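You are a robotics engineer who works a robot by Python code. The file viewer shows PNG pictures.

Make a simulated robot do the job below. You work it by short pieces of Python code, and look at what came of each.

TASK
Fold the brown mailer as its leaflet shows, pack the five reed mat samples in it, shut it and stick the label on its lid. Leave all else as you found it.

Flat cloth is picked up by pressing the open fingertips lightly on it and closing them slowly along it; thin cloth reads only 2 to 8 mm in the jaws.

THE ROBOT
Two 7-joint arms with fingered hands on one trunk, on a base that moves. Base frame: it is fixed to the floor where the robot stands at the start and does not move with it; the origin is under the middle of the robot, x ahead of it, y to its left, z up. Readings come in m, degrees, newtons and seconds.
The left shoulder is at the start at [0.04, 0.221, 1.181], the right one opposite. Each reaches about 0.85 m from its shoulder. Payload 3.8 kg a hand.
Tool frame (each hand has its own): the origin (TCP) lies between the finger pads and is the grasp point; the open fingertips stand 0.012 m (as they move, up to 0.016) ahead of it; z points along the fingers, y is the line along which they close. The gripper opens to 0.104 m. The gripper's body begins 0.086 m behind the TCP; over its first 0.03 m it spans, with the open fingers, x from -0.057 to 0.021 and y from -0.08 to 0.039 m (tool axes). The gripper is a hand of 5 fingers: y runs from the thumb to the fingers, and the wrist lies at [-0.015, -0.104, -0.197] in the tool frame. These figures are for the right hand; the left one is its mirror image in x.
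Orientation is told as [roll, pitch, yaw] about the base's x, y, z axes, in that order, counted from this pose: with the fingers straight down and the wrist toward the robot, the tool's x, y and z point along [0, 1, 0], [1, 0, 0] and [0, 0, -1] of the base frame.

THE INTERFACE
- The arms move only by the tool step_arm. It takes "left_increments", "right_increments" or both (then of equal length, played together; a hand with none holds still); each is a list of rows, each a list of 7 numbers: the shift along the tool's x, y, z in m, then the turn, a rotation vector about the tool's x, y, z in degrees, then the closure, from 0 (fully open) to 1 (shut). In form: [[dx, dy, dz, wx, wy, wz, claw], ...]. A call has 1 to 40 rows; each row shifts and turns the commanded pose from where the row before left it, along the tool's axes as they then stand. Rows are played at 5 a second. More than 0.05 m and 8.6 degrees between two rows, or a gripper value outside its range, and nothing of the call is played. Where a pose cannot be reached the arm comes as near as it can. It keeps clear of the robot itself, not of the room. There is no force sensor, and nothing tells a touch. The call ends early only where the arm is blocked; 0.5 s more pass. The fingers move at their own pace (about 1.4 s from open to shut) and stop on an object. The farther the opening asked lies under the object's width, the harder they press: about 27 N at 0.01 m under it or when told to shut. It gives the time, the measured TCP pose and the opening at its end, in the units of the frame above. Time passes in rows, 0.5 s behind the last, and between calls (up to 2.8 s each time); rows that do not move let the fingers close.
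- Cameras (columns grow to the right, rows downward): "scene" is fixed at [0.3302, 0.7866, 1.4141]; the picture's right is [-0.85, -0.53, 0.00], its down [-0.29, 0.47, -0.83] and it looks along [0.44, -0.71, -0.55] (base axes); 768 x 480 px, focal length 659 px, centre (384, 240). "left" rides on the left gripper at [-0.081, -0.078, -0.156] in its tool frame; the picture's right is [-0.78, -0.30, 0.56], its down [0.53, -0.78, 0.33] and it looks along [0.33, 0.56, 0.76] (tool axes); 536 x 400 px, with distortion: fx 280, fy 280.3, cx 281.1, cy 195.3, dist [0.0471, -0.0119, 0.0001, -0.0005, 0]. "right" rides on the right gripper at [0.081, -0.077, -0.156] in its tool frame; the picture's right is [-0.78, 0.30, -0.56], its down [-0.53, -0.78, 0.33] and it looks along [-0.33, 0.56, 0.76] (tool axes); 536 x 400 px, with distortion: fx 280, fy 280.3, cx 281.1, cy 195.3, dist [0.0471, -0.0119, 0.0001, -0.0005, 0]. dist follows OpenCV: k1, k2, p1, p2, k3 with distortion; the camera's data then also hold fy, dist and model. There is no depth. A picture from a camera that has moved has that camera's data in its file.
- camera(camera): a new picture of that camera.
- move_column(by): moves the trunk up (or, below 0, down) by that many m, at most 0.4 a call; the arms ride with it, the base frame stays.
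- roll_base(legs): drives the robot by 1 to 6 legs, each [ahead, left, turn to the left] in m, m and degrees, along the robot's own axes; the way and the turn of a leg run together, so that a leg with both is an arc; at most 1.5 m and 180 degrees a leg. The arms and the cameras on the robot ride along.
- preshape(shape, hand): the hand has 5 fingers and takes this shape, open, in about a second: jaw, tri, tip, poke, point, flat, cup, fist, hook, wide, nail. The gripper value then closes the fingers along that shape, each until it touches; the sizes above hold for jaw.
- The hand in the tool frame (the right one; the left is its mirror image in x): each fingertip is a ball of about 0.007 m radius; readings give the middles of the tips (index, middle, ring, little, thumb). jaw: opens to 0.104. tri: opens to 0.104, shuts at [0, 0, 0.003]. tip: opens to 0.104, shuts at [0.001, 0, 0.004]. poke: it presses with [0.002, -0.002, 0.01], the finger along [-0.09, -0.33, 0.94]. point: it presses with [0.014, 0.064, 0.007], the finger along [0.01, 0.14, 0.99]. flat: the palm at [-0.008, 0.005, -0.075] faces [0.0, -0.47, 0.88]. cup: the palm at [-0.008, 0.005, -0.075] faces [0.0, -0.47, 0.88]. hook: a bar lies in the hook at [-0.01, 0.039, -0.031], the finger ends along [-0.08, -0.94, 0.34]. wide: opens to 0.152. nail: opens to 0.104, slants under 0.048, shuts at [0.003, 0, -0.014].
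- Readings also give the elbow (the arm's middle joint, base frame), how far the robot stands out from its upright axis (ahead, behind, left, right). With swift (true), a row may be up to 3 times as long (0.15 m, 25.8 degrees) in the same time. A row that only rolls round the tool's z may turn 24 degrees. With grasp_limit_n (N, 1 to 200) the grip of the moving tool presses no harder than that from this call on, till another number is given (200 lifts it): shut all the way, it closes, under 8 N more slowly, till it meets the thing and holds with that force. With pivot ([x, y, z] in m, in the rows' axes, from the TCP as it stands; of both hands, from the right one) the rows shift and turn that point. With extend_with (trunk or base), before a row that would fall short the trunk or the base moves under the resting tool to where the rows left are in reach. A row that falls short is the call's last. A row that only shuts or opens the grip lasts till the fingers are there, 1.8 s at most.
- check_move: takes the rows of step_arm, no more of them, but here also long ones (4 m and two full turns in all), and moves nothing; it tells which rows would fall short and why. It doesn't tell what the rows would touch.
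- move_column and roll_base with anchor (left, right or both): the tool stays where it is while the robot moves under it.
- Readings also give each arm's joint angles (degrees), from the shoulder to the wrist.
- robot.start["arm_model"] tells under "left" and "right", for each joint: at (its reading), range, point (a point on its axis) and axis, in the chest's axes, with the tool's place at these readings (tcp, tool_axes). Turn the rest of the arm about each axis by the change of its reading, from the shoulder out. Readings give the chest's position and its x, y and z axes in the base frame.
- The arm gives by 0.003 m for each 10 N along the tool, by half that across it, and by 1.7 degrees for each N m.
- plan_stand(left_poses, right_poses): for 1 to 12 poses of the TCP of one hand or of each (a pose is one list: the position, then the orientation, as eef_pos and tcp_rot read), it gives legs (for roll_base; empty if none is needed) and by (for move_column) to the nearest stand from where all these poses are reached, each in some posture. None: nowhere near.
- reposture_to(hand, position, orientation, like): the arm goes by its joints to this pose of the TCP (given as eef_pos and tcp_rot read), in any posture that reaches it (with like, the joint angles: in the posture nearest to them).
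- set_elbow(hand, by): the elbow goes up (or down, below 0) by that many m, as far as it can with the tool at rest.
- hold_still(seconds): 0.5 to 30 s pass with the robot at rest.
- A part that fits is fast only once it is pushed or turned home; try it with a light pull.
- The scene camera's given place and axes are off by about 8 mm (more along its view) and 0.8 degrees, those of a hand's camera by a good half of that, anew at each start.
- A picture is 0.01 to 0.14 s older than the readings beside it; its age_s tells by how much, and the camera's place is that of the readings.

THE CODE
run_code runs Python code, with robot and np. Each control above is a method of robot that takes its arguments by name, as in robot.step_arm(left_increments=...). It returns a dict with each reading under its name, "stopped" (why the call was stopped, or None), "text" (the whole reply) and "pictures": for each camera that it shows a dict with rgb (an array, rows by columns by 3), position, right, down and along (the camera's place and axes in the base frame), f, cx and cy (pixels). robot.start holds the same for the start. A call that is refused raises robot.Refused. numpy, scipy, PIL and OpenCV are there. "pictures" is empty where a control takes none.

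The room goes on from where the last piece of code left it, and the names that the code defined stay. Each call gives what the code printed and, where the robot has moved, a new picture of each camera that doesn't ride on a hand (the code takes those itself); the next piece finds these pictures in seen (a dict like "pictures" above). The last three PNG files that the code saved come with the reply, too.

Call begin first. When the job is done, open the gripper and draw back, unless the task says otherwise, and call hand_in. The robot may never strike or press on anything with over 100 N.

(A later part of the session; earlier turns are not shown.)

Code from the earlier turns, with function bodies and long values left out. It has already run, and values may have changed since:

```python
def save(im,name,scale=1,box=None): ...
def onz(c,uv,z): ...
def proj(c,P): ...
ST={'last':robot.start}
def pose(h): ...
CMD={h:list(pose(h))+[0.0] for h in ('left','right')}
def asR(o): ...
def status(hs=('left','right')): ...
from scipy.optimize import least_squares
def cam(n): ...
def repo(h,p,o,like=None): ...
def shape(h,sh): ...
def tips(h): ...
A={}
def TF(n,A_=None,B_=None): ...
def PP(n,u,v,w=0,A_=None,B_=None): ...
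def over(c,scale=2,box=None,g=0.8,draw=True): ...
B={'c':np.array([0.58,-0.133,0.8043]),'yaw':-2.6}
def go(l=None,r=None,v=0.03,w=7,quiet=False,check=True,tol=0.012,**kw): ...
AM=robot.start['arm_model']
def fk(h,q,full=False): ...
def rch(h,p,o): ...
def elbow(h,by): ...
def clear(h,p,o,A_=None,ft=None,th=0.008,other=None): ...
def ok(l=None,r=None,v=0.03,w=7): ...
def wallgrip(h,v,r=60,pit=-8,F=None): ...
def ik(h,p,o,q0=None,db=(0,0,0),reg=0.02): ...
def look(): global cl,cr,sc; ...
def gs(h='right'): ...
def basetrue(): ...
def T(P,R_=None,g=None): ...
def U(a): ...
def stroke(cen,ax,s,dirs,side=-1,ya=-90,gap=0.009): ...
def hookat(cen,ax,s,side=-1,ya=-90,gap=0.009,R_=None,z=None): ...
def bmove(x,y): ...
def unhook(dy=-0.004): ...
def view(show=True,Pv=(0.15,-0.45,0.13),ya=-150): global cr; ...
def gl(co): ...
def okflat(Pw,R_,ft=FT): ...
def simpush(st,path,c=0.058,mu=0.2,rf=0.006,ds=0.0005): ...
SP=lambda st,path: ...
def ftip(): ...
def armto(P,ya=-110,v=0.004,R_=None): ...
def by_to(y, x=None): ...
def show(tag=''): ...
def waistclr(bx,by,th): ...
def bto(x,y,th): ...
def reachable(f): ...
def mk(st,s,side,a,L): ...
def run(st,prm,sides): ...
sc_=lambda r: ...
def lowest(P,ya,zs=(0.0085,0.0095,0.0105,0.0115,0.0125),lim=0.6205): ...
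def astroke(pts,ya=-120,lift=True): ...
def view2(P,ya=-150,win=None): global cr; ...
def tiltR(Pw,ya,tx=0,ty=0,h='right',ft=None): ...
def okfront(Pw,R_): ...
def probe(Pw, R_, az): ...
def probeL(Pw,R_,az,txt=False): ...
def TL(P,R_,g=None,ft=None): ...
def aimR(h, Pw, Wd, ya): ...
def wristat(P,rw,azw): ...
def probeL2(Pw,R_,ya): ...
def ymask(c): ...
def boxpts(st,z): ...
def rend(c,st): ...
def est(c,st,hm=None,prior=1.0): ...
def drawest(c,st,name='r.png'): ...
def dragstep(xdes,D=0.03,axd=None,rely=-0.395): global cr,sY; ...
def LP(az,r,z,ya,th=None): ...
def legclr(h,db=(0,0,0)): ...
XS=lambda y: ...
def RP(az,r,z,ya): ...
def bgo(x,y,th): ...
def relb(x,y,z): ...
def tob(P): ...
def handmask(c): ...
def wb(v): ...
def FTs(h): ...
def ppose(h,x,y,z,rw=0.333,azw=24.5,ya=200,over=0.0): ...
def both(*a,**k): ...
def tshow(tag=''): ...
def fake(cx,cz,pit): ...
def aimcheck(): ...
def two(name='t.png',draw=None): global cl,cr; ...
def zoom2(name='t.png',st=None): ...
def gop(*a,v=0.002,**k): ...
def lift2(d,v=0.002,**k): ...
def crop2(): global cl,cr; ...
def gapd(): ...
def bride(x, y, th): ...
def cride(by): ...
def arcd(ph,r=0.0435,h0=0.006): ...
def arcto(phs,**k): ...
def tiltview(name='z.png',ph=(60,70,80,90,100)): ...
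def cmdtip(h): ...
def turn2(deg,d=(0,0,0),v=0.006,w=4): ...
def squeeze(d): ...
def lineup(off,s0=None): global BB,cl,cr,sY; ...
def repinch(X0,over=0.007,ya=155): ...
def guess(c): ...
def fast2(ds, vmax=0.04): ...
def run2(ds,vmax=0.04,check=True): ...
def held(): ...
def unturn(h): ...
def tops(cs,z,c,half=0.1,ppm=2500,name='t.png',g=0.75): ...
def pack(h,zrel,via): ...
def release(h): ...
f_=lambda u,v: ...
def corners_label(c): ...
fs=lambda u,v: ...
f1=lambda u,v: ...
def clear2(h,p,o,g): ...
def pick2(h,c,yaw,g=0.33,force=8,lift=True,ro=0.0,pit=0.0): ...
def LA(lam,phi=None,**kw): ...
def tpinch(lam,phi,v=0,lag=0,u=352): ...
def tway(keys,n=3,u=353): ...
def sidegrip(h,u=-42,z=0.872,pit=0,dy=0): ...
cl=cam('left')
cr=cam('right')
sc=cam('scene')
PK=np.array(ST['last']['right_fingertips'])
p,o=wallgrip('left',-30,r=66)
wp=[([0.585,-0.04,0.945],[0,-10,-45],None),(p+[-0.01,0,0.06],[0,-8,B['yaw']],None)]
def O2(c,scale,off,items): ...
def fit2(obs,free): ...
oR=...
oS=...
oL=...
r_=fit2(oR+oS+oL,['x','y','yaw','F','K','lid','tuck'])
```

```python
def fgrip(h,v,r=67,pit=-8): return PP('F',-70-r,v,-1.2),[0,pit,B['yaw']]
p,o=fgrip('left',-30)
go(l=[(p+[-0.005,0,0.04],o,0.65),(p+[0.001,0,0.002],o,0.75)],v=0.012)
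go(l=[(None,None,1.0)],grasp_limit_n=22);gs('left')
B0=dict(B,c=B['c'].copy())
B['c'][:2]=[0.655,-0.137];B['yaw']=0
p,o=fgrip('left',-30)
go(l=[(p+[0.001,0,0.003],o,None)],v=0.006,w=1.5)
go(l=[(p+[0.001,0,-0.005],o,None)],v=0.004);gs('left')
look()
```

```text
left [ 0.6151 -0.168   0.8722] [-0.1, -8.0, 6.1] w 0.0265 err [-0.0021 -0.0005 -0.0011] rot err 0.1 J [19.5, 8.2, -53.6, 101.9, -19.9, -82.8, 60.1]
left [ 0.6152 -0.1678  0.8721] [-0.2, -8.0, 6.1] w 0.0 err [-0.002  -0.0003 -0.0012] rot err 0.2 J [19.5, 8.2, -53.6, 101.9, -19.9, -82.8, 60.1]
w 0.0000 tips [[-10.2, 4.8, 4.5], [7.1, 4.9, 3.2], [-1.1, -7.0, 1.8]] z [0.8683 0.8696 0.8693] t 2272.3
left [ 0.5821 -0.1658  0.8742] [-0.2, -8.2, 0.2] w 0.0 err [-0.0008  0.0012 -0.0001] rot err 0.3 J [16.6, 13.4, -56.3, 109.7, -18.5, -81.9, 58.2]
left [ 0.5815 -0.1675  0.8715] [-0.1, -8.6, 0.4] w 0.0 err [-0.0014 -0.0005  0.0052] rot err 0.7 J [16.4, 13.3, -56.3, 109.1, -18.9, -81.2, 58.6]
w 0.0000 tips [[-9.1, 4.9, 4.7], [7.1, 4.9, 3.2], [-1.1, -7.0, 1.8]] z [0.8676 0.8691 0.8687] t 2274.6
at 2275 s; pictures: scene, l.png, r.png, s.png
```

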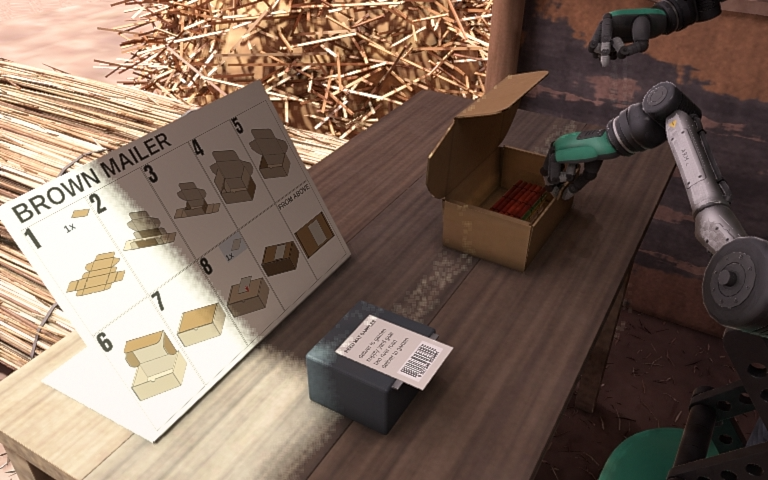

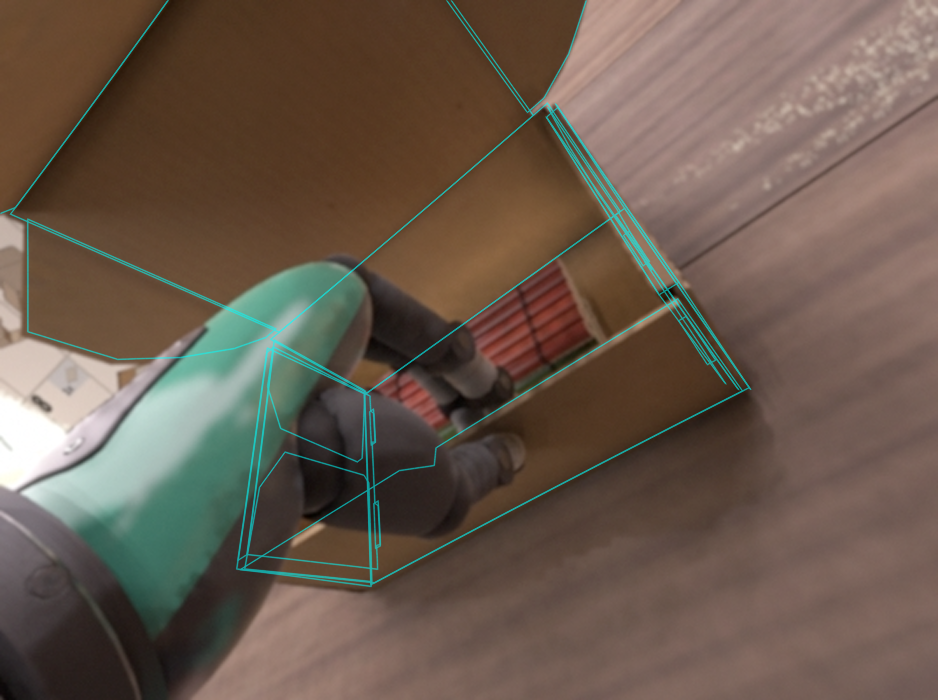

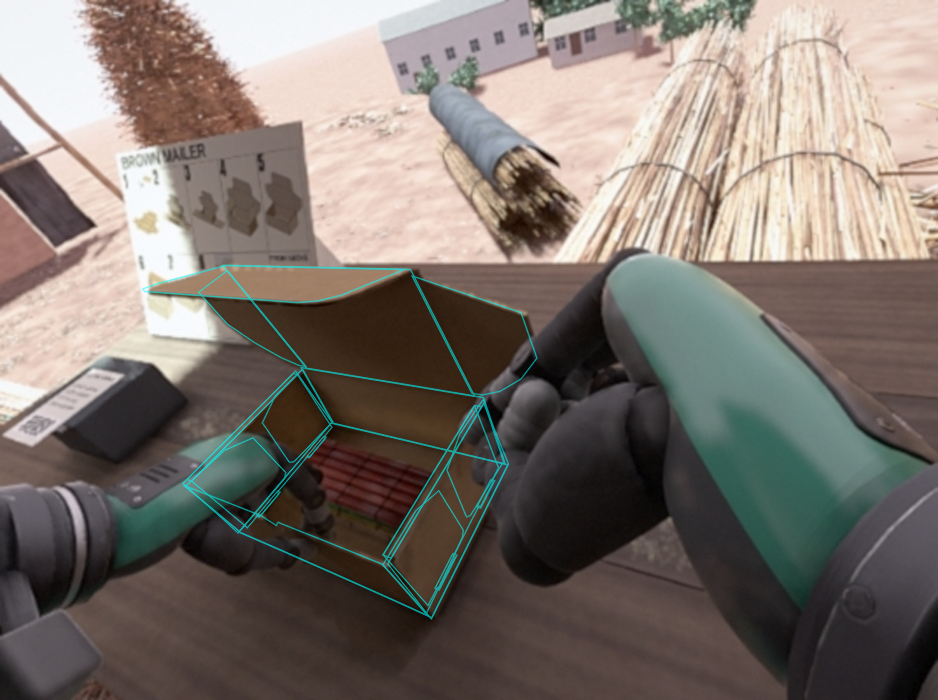

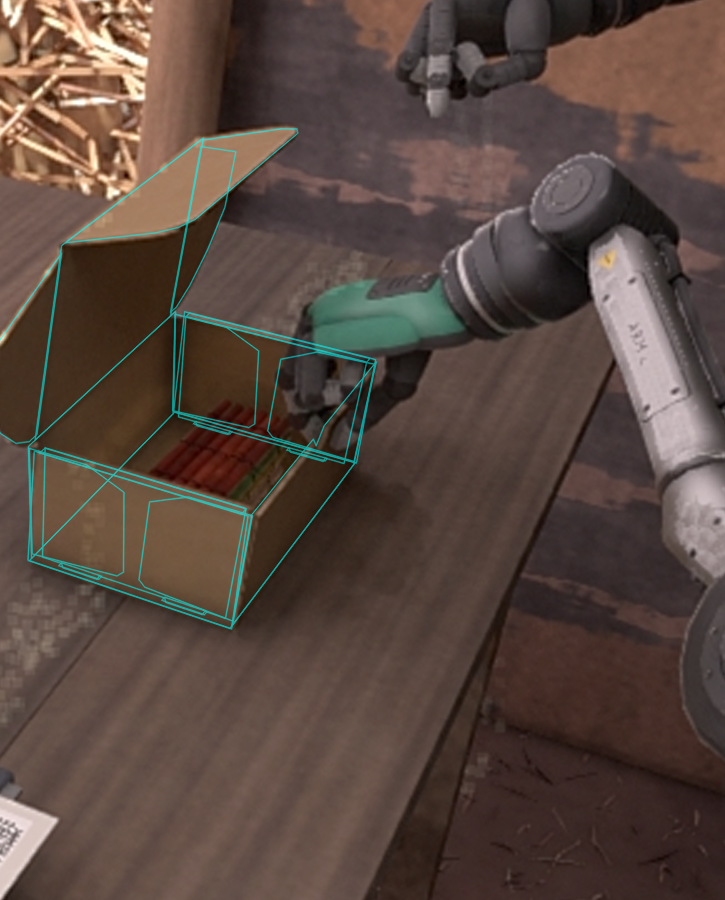

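```python
def pk(h): return PK*(np.array([-1,1,1]) if h=='left' else 1)
def dpush(h,psi,lam,o,u=208,s=60,off=0):
    n='DR' if h=='right' else 'DL';sg=-1 if h=='right' else 1
    AA=LA(lam,**{n:psi})
    P=PP(n,u,sg*(103.5+s),-9.4-off,AA)
    return P-asR(o)@pk(h)[0],AA
path=[(0,4,20),(0,4,0),(10,10,0),(25,14,0),(40,12,0),(55,10,0),(70,7,0),(82,5,0),(94,4,0)]
for o in ([60,0,0],[60,0,-15]):
  q=None
  for psi,lam,off in path:
    p,AA=dpush('right',psi,lam,o,off=off);q,e,m=ik('right',p,o,q)
    print(psi,p.round(3),q.round(0),round(e,1),round(m),rch('right',p,o),clear('right',p,o,AA,th=0.02,other=pose('left')))
```

```text
0 [ 0.753 -0.305  0.944] [-66. 147.  12.  88.  86.  38.  94.] 33.8 0 0.526 thumb2/DR:0 thumb3/DR:0 index3/DR:16
0 [ 0.733 -0.305  0.943] [-66. 147.  11.  90.  88.  40.  91.] 26.0 0 0.51 index3/DR:-4 thumb3/DR:9 thumb2/DR:11 index2/DR:12 middle2/DR:13 middle3/DR:13
10 [ 0.716 -0.306  0.941] [-66. 147.   9.  92.  90.  42.  89.] 20.5 0 0.497 index3/DR:-4 thumb3/DR:8 thumb2/DR:8 index2/DR:14 middle2/DR:16 middle3/DR:16
25 [ 0.698 -0.303  0.936] [-66. 147.   8.  94.  92.  44.  85.] 16.9 0 0.483 index3/DR:-3 thumb2/DR:8 thumb3/DR:8 index2/DR:17
40 [ 0.685 -0.297  0.934] [-66. 147.   8.  97.  95.  44.  82.] 14.7 0 0.473 index3/DR:-2 thumb2/DR:10 thumb3/DR:10 index2/DR:17
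55 [ 0.675 -0.287  0.934] [-66. 147.   8.  99.  97.  44.  79.] 13.0 0 0.462 index3/DR:-1 thumb2/DR:14 thumb3/DR:14 index2/DR:16
70 [ 0.668 -0.274  0.935] [-66. 147.   9. 101.  99.  43.  76.] 11.7 0 0.453 index3/DR:0 index2/DR:14 thumb2/DR:19 thumb3/DR:19
82 [ 0.664 -0.263  0.937] [-66. 147.  11. 102. 101.  42.  73.] 11.6 0 0.447 index3/DR:1 index2/DR:12
94 [ 0.663 -0.25   0.938] [-66. 147.  12. 104. 103.  41.  71.] 13.0 0 0.443 index3/DR:2 index2/DR:10
0 [ 0.752 -0.304  0.944] [-66. 126.  37. 104.  -2.  -9. 172.] 56.4 0 0.482 thumb2/DR:-5 thumb3/DR:-5 index3/DR:16 middle2/DR:19 middle3/DR:19
0 [ 0.732 -0.304  0.943] [-66. 123.  36. 107.  -5. -11. 172.] 54.0 0 0.466 index3/DR:-4 index2/DR:9 thumb3/DR:9 middle2/DR:10 middle3/DR:10 thumb2/DR:14
10 [ 0.715 -0.304  0.941] [-66. 120.  36. 110.  -8. -12. 172.] 52.2 0 0.453 index3/DR:-4 thumb3/DR:6 thumb2/DR:9 index2/DR:12 middle2/DR:12 middle3/DR:12
25 [ 0.697 -0.302  0.936] [-66. 117.  35. 114. -10. -14. 172.] 51.8 0 0.44 index3/DR:-4 thumb2/DR:5 thumb3/DR:5 index2/DR:15 middle2/DR:16 middle3/DR:16
40 [ 0.684 -0.296  0.934] [-66. 116.  34. 116. -12. -15. 172.] 51.7 0 0.43 index3/DR:-3 thumb2/DR:7 thumb3/DR:7 index2/DR:16 middle2/DR:20 middle3/DR:20
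55 [ 0.674 -0.286  0.934] [-66. 116.  34. 118. -12. -17. 172.] 51.7 0 0.42 index3/DR:-2 thumb2/DR:10 thumb3/DR:10 index2/DR:17
70 [ 0.667 -0.273  0.935] [-66. 117.  34. 120. -12. -19. 172.] 51.7 0 0.412 index3/DR:-1 thumb2/DR:14 thumb3/DR:14 index2/DR:16
82 [ 0.663 -0.261  0.937] [-66. 118.  34. 121. -11. -21. 172.] 52.0 0 0.407 index3/DR:0 index2/DR:14 thumb2/DR:18 thumb3/DR:18
94 [ 0.662 -0.249  0.938] [-66. 120.  35. 121.  -9. -22. 172.] 53.1 0 0.404 index3/DR:1 index2/DR:13
at 2275 s; pictures: none, as the robot has not moved
```

```python
def iks(h,p,o,n=14,seed=0,db=(0,0,0)):
    rng=np.random.default_rng(seed);lo,hi=np.array(AM[h]['range']).T;out=[]
    for i in range(n):
        q,e,m=ik(h,p,o,lo+(hi-lo)*(0.15+0.7*rng.random(7)),db)
        if e<1 and not any(np.abs(q-x[0]).max()<8 for x in out): out.append((q,m))
    return sorted(out,key=lambda x:-x[1])
for o in ([60,0,5],[75,0,5]):
  for psi,lam,off in [(0,4,20),(94,4,0)]:
    p,AA=dpush('right',psi,lam,o,off=off)
    print(o,psi,[(q.round(0).tolist(),round(m)) for q,m in iks('right',p,o)])
print([(q.round(0).tolist(),round(m)) for q,m in iks('right',[0.66,-0.40,1.0],[60,0,5])])
```

```text
[60, 0, 5] 0 [([27.0, 26.0, -12.0, 70.0, 89.0, -57.0, 0.0], 49), ([76.0, 50.0, -107.0, 70.0, 7.0, 30.0, 138.0], 34), ([89.0, 45.0, -131.0, 70.0, -144.0, -33.0, -59.0], 16), ([89.0, -15.0, 130.0, 70.0, -41.0, -86.0, -61.0], 8)]
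[60, 0, 5] 94 [([9.0, 32.0, -14.0, 96.0, 84.0, -47.0, 12.0], 48), ([72.0, 60.0, -107.0, 96.0, 21.0, 13.0, 119.0], 40), ([85.0, 57.0, -123.0, 96.0, -133.0, -17.0, -81.0], 24), ([13.0, 41.0, -24.0, 96.0, -88.0, 38.0, -167.0], 5), ([101.0, -22.0, 147.0, 96.0, -44.0, -88.0, -79.0], 0)]
[75, 0, 5] 0 [([29.0, 19.0, -3.0, 58.0, 97.0, -64.0, -9.0], 42), ([64.0, 45.0, -96.0, 58.0, 15.0, 44.0, 135.0], 37), ([77.0, 42.0, -122.0, 58.0, -140.0, -48.0, -55.0], 24), ([64.0, -15.0, 97.0, 58.0, -1.0, -98.0, -38.0], 8)]
[75, 0, 5] 94 [([56.0, 57.0, -92.0, 87.0, 23.0, 28.0, 120.0], 52), ([7.0, 21.0, -5.0, 87.0, 97.0, -54.0, -0.0], 44), ([73.0, 55.0, -115.0, 87.0, -135.0, -33.0, -75.0], 29), ([92.0, -16.0, 147.0, 87.0, -41.0, -98.0, -72.0], 0)]
[([7.0, 40.0, 6.0, 92.0, 97.0, -65.0, 5.0], 50), ([71.0, 77.0, -96.0, 92.0, -10.0, 34.0, 148.0], 24), ([-56.0, 128.0, 6.0, 92.0, -126.0, -46.0, -73.0], 10), ([106.0, -1.0, 139.0, 92.0, -64.0, -95.0, -77.0], 8), ([108.0, 71.0, -142.0, 92.0, -164.0, -35.0, -50.0], 0)]
at 2275 s; pictures: none, as the robot has not moved
```

```python
elbow('right',-0.25)
print(ST['last']['right_elbow'])
status()
```

```text
None [0.1815, -0.6335, 1.1629]
right [ 0.6001 -0.3609  1.0305] [55.0, -9.7, 5.0] w 0.0 err [ 0.0001 -0.0009  0.0005] rot err 0.3 J [-20.5, 69.2, 6.2, 115.3, -54.8, 30.0, 172.5]
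[0.1815, -0.6335, 1.1629]
left [ 0.5819 -0.168   0.8714] [-0.2, -8.6, 0.3] w 0.0 err [-0.001  -0.001   0.0051] rot err 0.7 J [16.7, 13.5, -56.6, 109.2, -18.6, -81.2, 58.8]
right [ 0.6001 -0.3609  1.0305] [55.0, -9.7, 5.0] w 0.0 err [ 0.0001 -0.0009  0.0005] rot err 0.3 J [-20.5, 69.2, 6.2, 115.3, -54.8, 30.0, 172.5]
at 2276 s; pictures: scene
```

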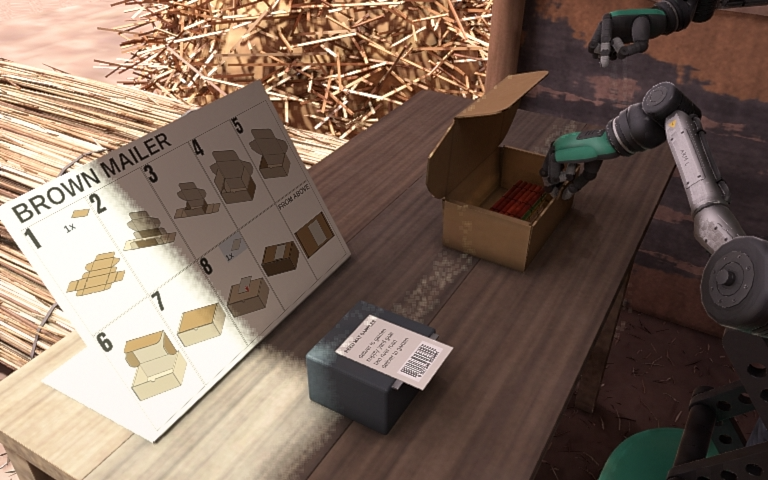

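```python
go(r=[([0.60,-0.46,1.08],[35,-15,5],None)])
q0=np.array(ST['last']['right_joint angles'])
pt,ot=[0.66,-0.46,1.06],[45,0,5]
sol=iks('right',pt,ot);print([(q.round(0).tolist(),round(m)) for q,m in sol])
q1,e,m=ik('right',pt,ot,[7,40,6,92,80,-65,15]);print(q1.round(0),e,m)
for t in np.linspace(0,1,9): print(fk('right',q0*(1-t)+q1*t)[0].round(3))
```

```text
right [ 0.5994 -0.4607  1.0803] [34.9, -15.0, 4.9] w 0.0 err [-0.0006 -0.0007  0.0003] rot err 0.2 J [-67.4, 73.6, 61.7, 118.6, -59.8, 31.7, 173.0]
[([11.0, 58.0, 4.0, 95.0, 99.0, -66.0, 10.0], 49), ([12.0, 70.0, -7.0, 95.0, 111.0, -55.0, 7.0], 49), ([-30.0, 121.0, -3.0, 95.0, 21.0, 36.0, 130.0], 26), ([-32.0, 132.0, -10.0, 95.0, -140.0, -40.0, -62.0], 15), ([119.0, -2.0, 132.0, 95.0, -75.0, -88.0, -79.0], 15), ([12.0, 56.0, 4.0, 95.0, -83.0, 67.0, -170.0], 2), ([97.0, 85.0, -108.0, 95.0, -40.0, 40.0, 172.0], 0)]
[ 11.  58.   4.  95.  99. -66.  10.] 0.0011718220037627623 48.79379807698446
[ 0.598 -0.46   1.081]
[ 0.643 -0.487  1.139]
[ 0.678 -0.541  1.178]
[ 0.7   -0.604  1.183]
[ 0.711 -0.648  1.152]
[ 0.713 -0.652  1.101]
[ 0.706 -0.611  1.056]
[ 0.69  -0.538  1.04 ]
[ 0.66 -0.46  1.06]
at 2277 s; pictures: scene
```

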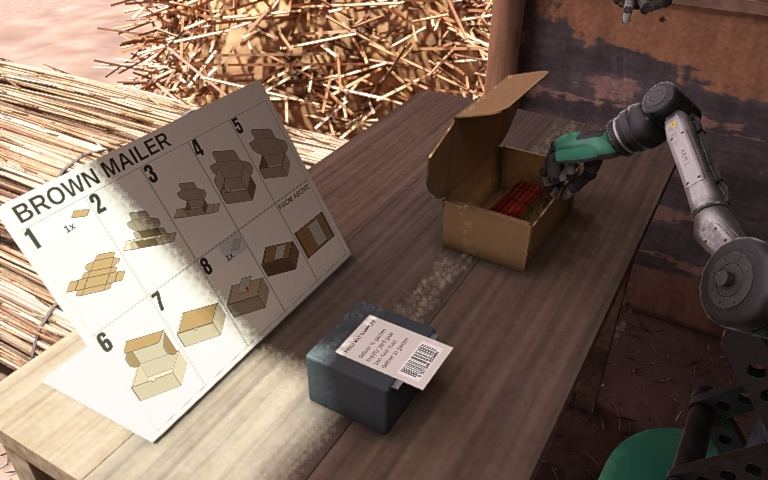

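```python
sc=seen['scene'] if False else cam('scene')
save(over(sc,3,(560,100,768,400),g=0.45,draw=False),'s.png')
for uv in [(650,252),(690,268),(640,240)]: print(uv,onz(sc,uv,0.0))
```

```text
(650, 252) [ 0.5582 -1.4445  0.    ]
(690, 268) [ 0.4114 -1.418   0.    ]
(640, 240) [ 0.6104 -1.506   0.    ]
at 2277 s; pictures: s.png
```

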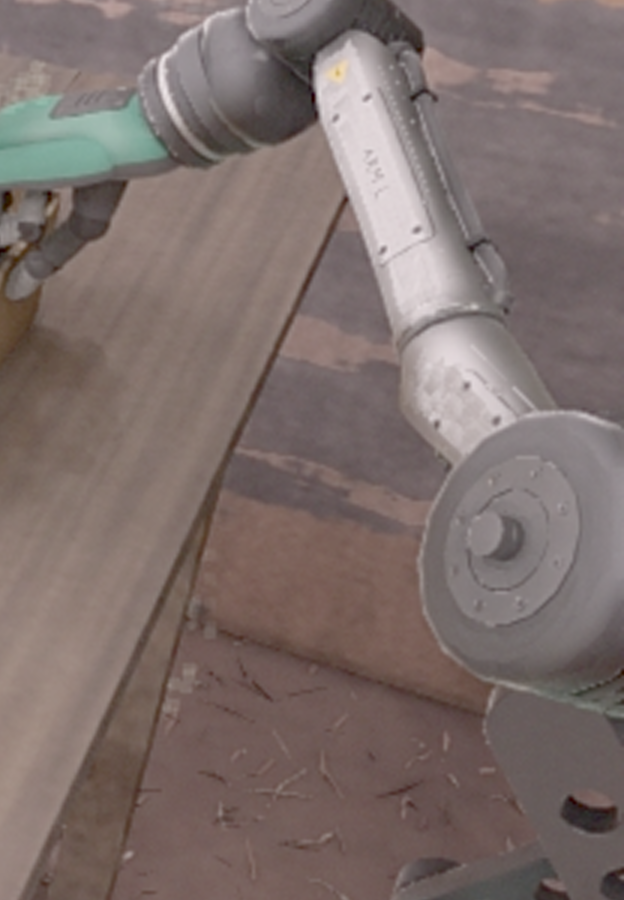

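```python
w_=[onz(sc,uv,0.0) for uv in [(560+230/3,100+635/3),(560+480/3,100+712/3)]];print(w_)
if w_[0][1]<-0.95:
    repo('right',pt,ot,like=q1);print(ST['last']['right_elbow']);status()
```

```text
[array([ 0.5111, -1.0708,  0.    ]), array([ 0.2567, -1.0833,  0.    ])]
right [ 0.6592 -0.4609  1.06  ] [44.9, 0.0, 5.1] w 0.0 err [-0.0008 -0.0009  0.    ] rot err 0.1 J [10.8, 56.2, 5.1, 95.6, 97.1, -67.0, 9.9]
[0.2512, -0.6044, 1.1125]
left [ 0.582  -0.1677  0.8711] [0.0, -8.4, 0.1] w 0.0 err [-0.0009 -0.0007  0.0048] rot err 0.4 J [16.8, 13.4, -56.6, 109.0, -18.7, -81.3, 58.6]
right [ 0.6592 -0.4609  1.06  ] [44.9, 0.0, 5.1] w 0.0 err [-0.0008 -0.0009  0.    ] rot err 0.1 J [10.8, 56.2, 5.1, 95.6, 97.1, -67.0, 9.9]
at 2282 s; pictures: scene
```

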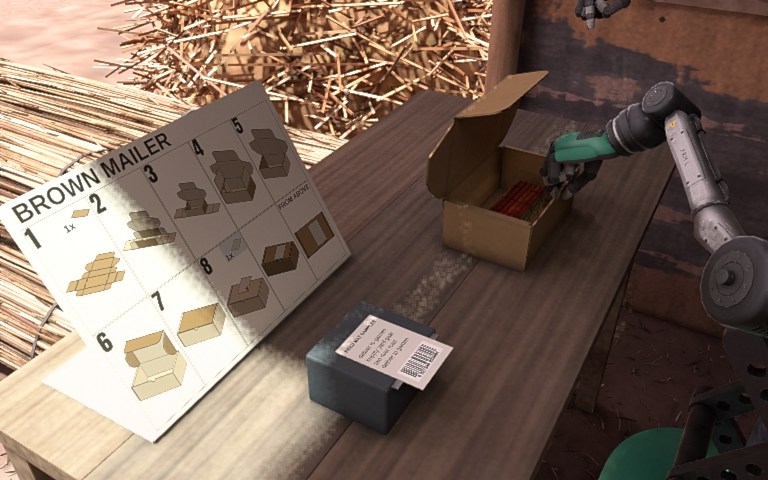

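```python
oD=[60,0,5]
p,AA=dpush('right',0,4,oD,off=9)
go(r=[(p+[0,-0.06,0.03],oD,None),(p,oD,None)],v=0.02)
look()
```

```text
right [ 0.7421 -0.3046  0.9437] [60.1, 0.0, 5.0] w 0.0 err [0.     0.0008 0.0005] rot err 0.1 J [25.7, 29.7, -15.0, 73.0, 92.3, -54.6, 1.1]
at 2285 s; pictures: scene, l.png, r.png, s.png
```

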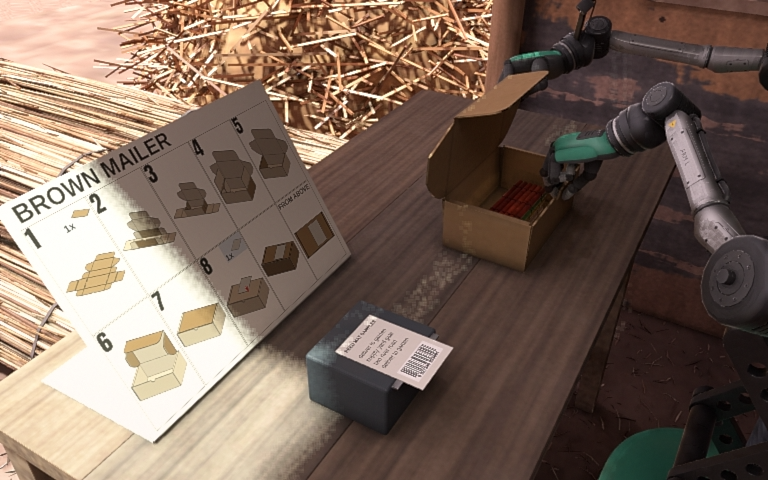

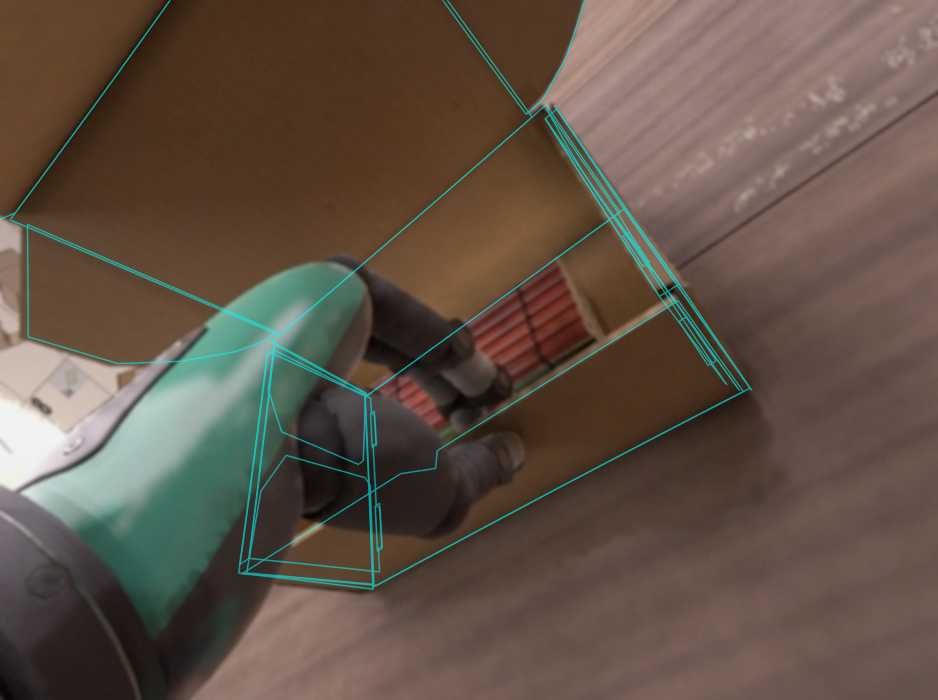

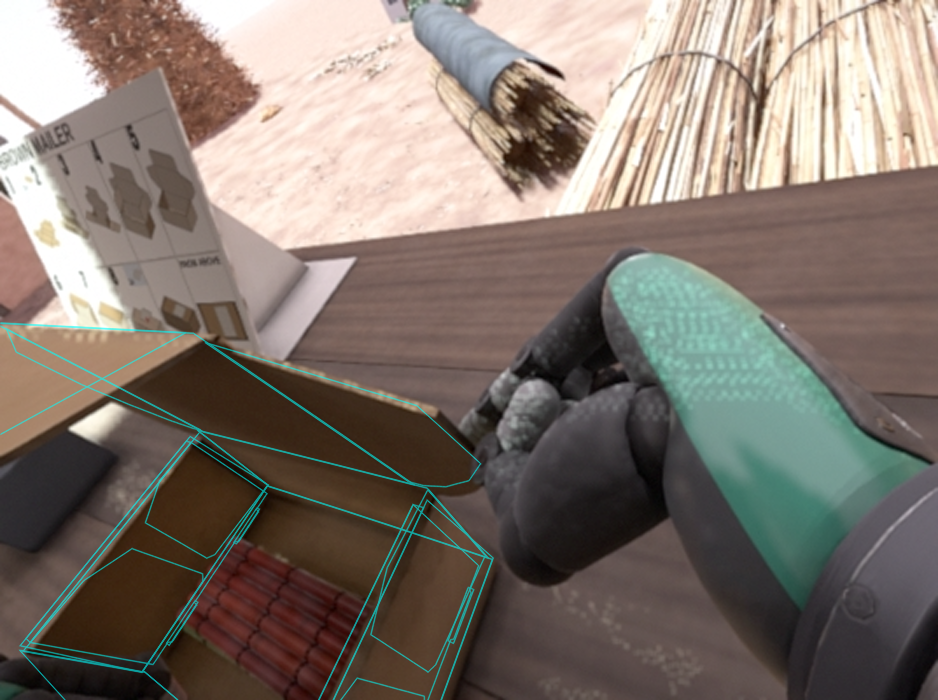

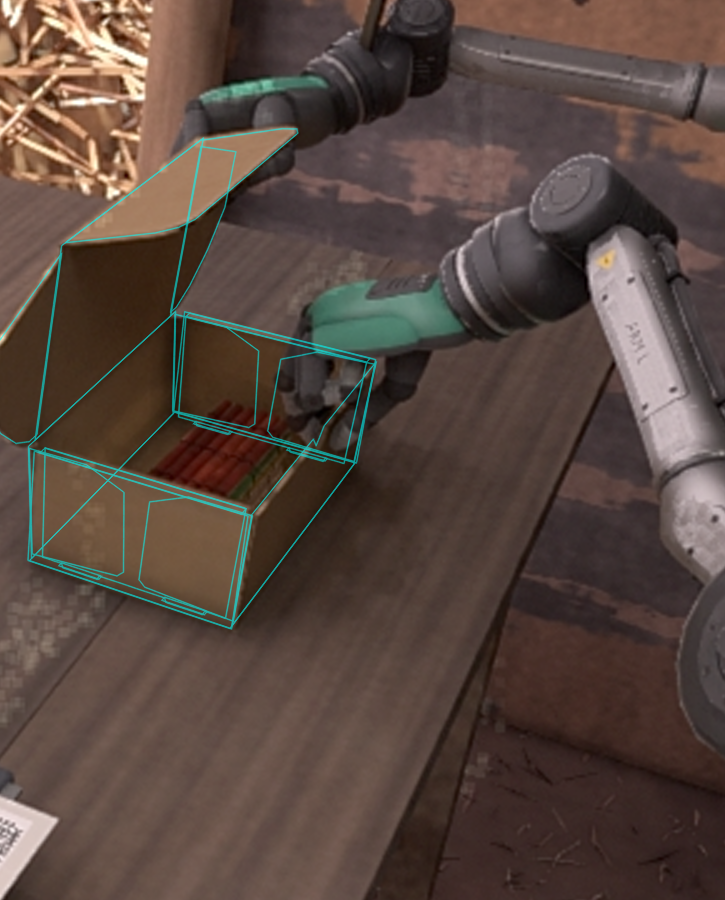

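```python
def dway(h,keys,o,n=3,**kw):
    out=[]
    for a_,b_ in zip(keys[:-1],keys[1:]):
        for t in np.linspace(0,1,n+1)[1:]:
            psi,lam=np.array(a_)*(1-t)+np.array(b_)*t
            out.append((dpush(h,psi,lam,o,**kw)[0],o,None))
    return out
go(r=dway('right',[(0,4),(10,10),(25,14),(42,12)],oD,s=58),v=0.0025);gs('right')
A.update(LA(12,DR=42))
look();status()
```

```text
right [ 0.6865 -0.2953  0.9334] [60.1, 0.0, 4.9] w 0.0 err [ 0.0014 -0.0005 -0.0008] rot err 0.1 J [12.9, 33.4, -12.1, 87.7, 91.6, -50.7, 5.0]
w 0.0000 tips [[2.7, -1.7, 3.6], [-9.0, -4.4, -46.7], [6.0, -3.5, -40.3]] z [0.9339 0.9489 0.9587] t 2291.1
left [ 0.5824 -0.1681  0.8702] [0.0, -8.3, 0.1] w 0.0003 err [-0.0005 -0.0011  0.0039] rot err 0.3 J [16.7, 13.5, -56.6, 108.9, -18.7, -81.2, 58.7]
right [ 0.6865 -0.2953  0.9334] [60.1, 0.0, 4.9] w 0.0 err [ 0.0014 -0.0005 -0.0008] rot err 0.1 J [12.9, 33.4, -12.1, 87.7, 91.6, -50.7, 5.0]
at 2291 s; pictures: scene, l.png, r.png, s.png
```

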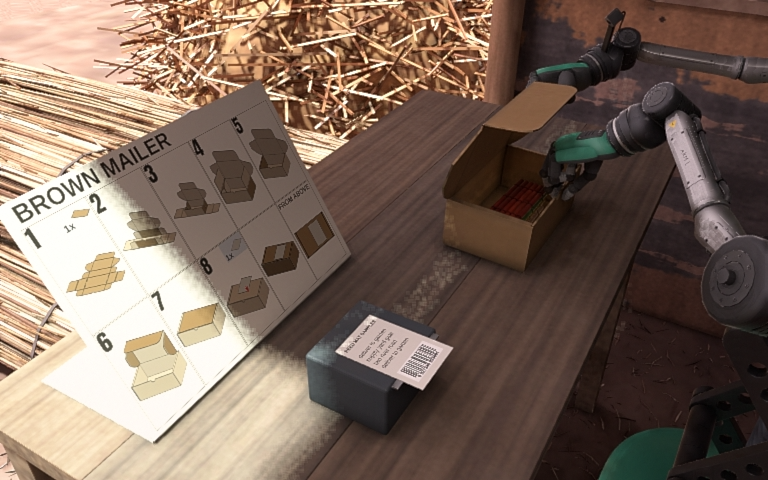

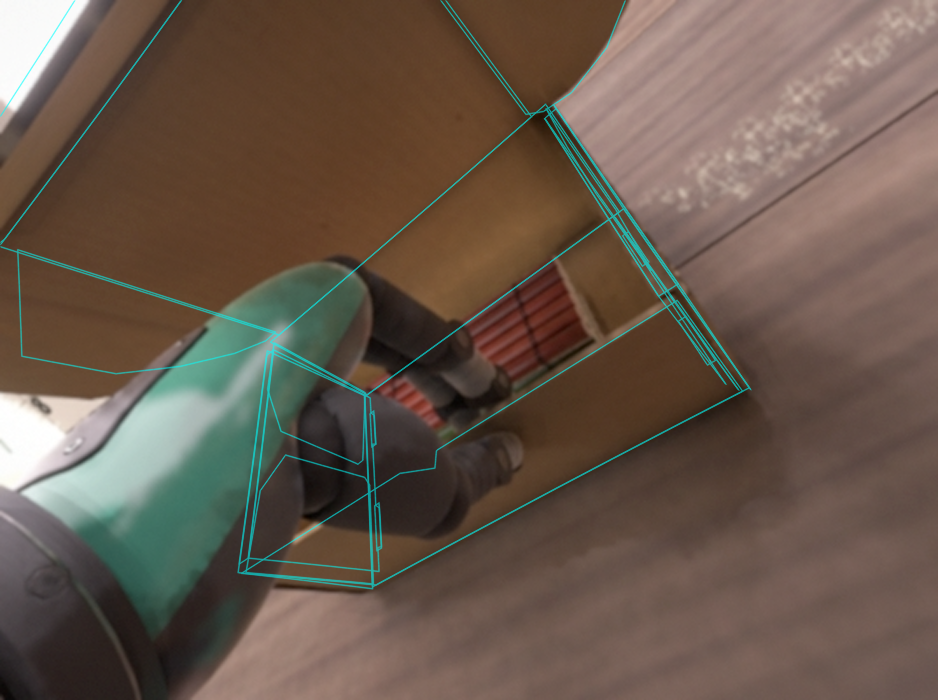

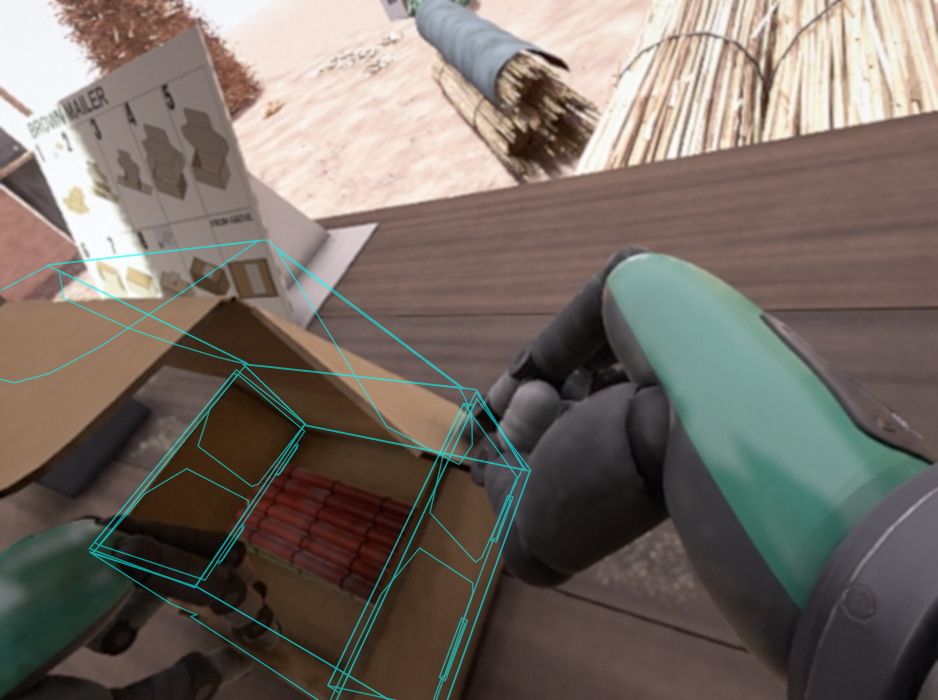

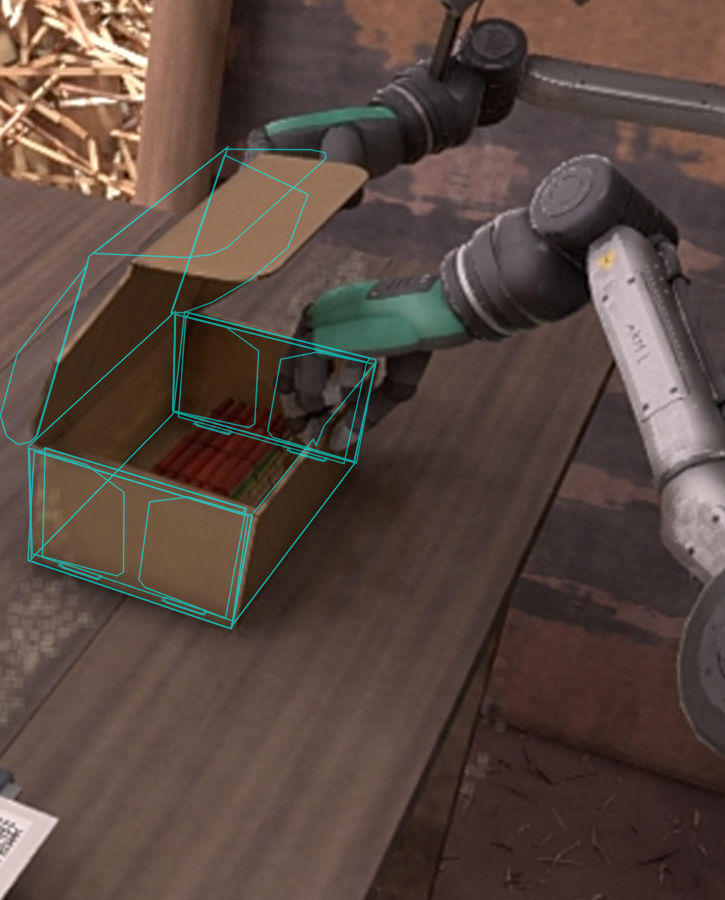

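```python
save(over(cr,3.5,(0,150,330,400),g=0.55,draw=False),'r.png');save(over(sc,5,(425,55,595,280),g=0.55,draw=False),'s.png')
```

```text
at 2291 s; pictures: r.png, s.png
```

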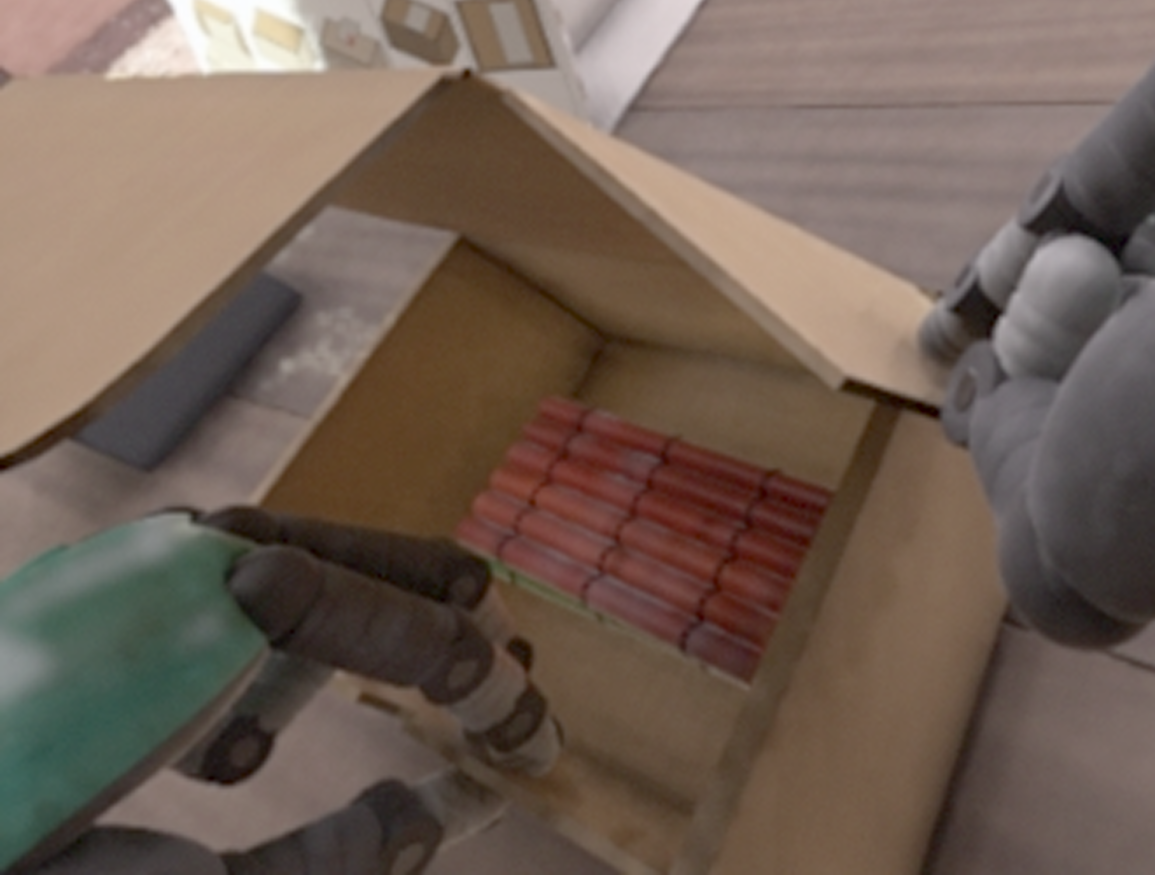

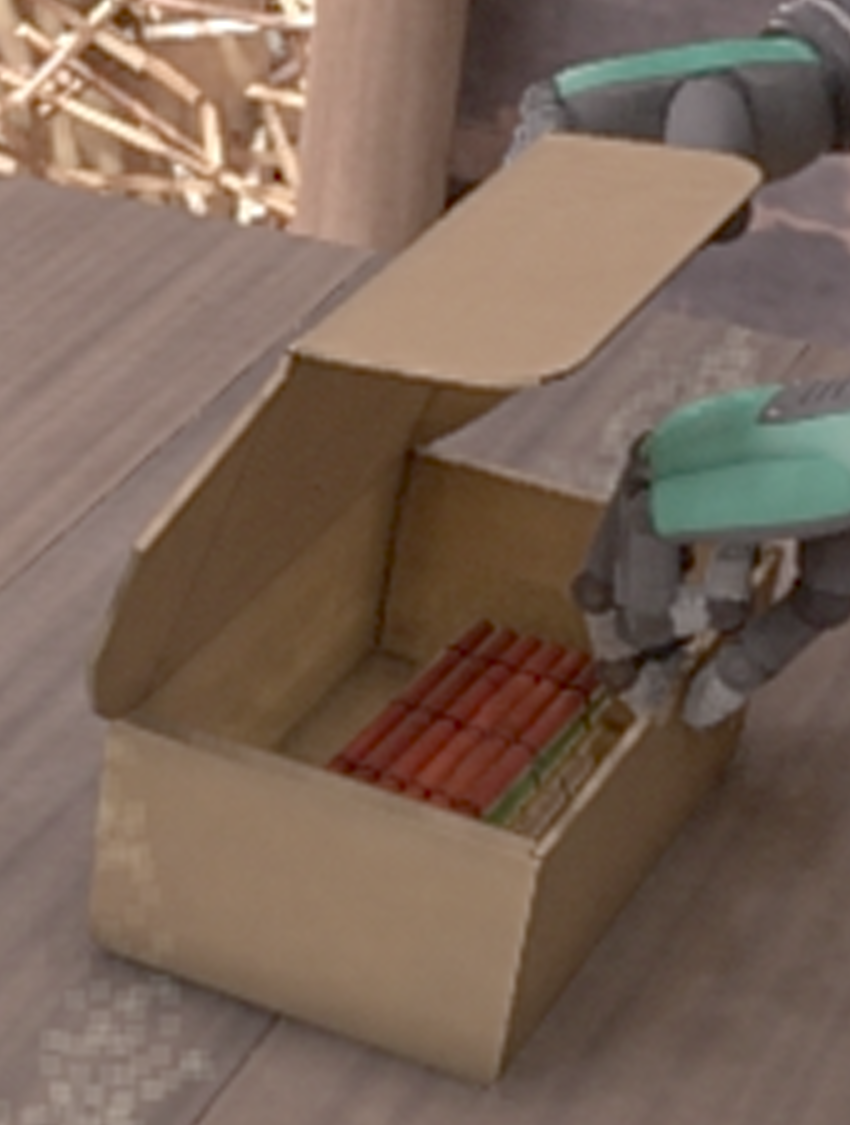

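```python
oR=O2(cr,3.5,(0,150),[('lid',288.5,-105,-1,468,72),('DR',255,-179,-1,843,385),('DR',283,-103.5,-1,505,88),('tuck',359,-94,-1,10,460),('base',70,107,0,607,338)])
oS=O2(sc,5,(425,55),[('lid',288.5,105,-1,290,352),('lid',288.5,-100,-2,548,133),('DL',255,179,-1,135,548),('DL',212,179,-1,92,660),('tuck',364,-82,-1,762,178),('tuck',364,82,-1,580,368),('SL',71,117,-2,90,942),('SL',-71,117,-2,497,1083),('SL',-71,200,-2,535,857),('SL',71,200,-2,108,725)])
fit2(oR+oS,['x','y','yaw','K','lid','tuck','DR'])
def loc(n,P,A_=None): T_=TF(n,A_);return ((np.array(P)-T_[:3,3])@T_[:3,:3]*1000).round(1)
print(loc('DR',tips('right')[0]))
```

```text
{'x': 65.13, 'y': -14.3, 'yaw': -0.23, 'K': 93.0, 'lid': 14.11, 'tuck': 69.39, 'DR': 26.6} lam 17.1 res [0.4 1.3 3.1 1.  5.8 1.1 1.3 0.7 1.3 1.8 1.7 1.1 1.2 0.6 0.3]
[ 207.1 -150.7   -4.8]
at 2291 s; pictures: none, as the robot has not moved
```

```python
def dtip(h,psi,lam,K,u=208,s=54,off=0):
    n='DR' if h=='right' else 'DL';sg=-1 if h=='right' else 1
    AA=dict(A,K=K,lid=90+lam-K,**{n:psi})
    return PP(n,u,sg*(103.5+s),-9.4-off,AA),AA
def dway2(h,keys,o,n=3,**kw):
    out=[]
    for a_,b_ in zip(keys[:-1],keys[1:]):
        for t in np.linspace(0,1,n+1)[1:]:
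            k=np.array(a_)*(1-t)+np.array(b_)*t
            P,AA=dtip(h,*k,**kw);out.append((P-asR(o)@pk(h)[0],o,None))
    return out
print(tips('right')[0])
for k in [(27,18,93),(42,16,92),(56,13,90),(72,9,87.5),(92,6,86)]: print(k,dtip('right',*k)[0].round(4))
go(r=dway2('right',[(30,18,93),(42,16,92),(56,13,90),(70,10,88)],oD),v=0.0025);gs('right')
A.update(dtip('right',70,10,88)[1])
look();status()
```

```text
[ 0.6844 -0.291   0.9339]
(27, 18, 93) [ 0.6841 -0.299   0.9346]
(42, 16, 92) [ 0.6747 -0.293   0.9321]
(56, 13, 90) [ 0.6699 -0.2845  0.9321]
(72, 9, 87.5) [ 0.668  -0.2722  0.934 ]
(92, 6, 86) [ 0.6669 -0.254   0.9362]
right [ 0.6644 -0.2796  0.9329] [60.1, 0.1, 4.9] w 0.0 err [ 0.0012 -0.0009 -0.0003] rot err 0.2 J [8.2, 34.1, -12.1, 93.9, 89.4, -48.2, 8.0]
w 0.0000 tips [[2.0, 3.4, 3.5], [-9.0, -4.4, -46.7], [6.0, -3.5, -40.3]] z [0.9329 0.9484 0.9582] t 2295.7
left [ 0.5837 -0.1668  0.8714] [0.0, -8.4, 0.2] w 0.0 err [0.0008 0.0002 0.0051] rot err 0.4 J [16.7, 13.5, -56.5, 108.8, -18.7, -81.1, 58.7]
right [ 0.6644 -0.2796  0.9329] [60.1, 0.1, 4.9] w 0.0 err [ 0.0012 -0.0009 -0.0003] rot err 0.2 J [8.2, 34.1, -12.1, 93.9, 89.4, -48.2, 8.0]
at 2296 s; pictures: scene, l.png, r.png, s.png
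```

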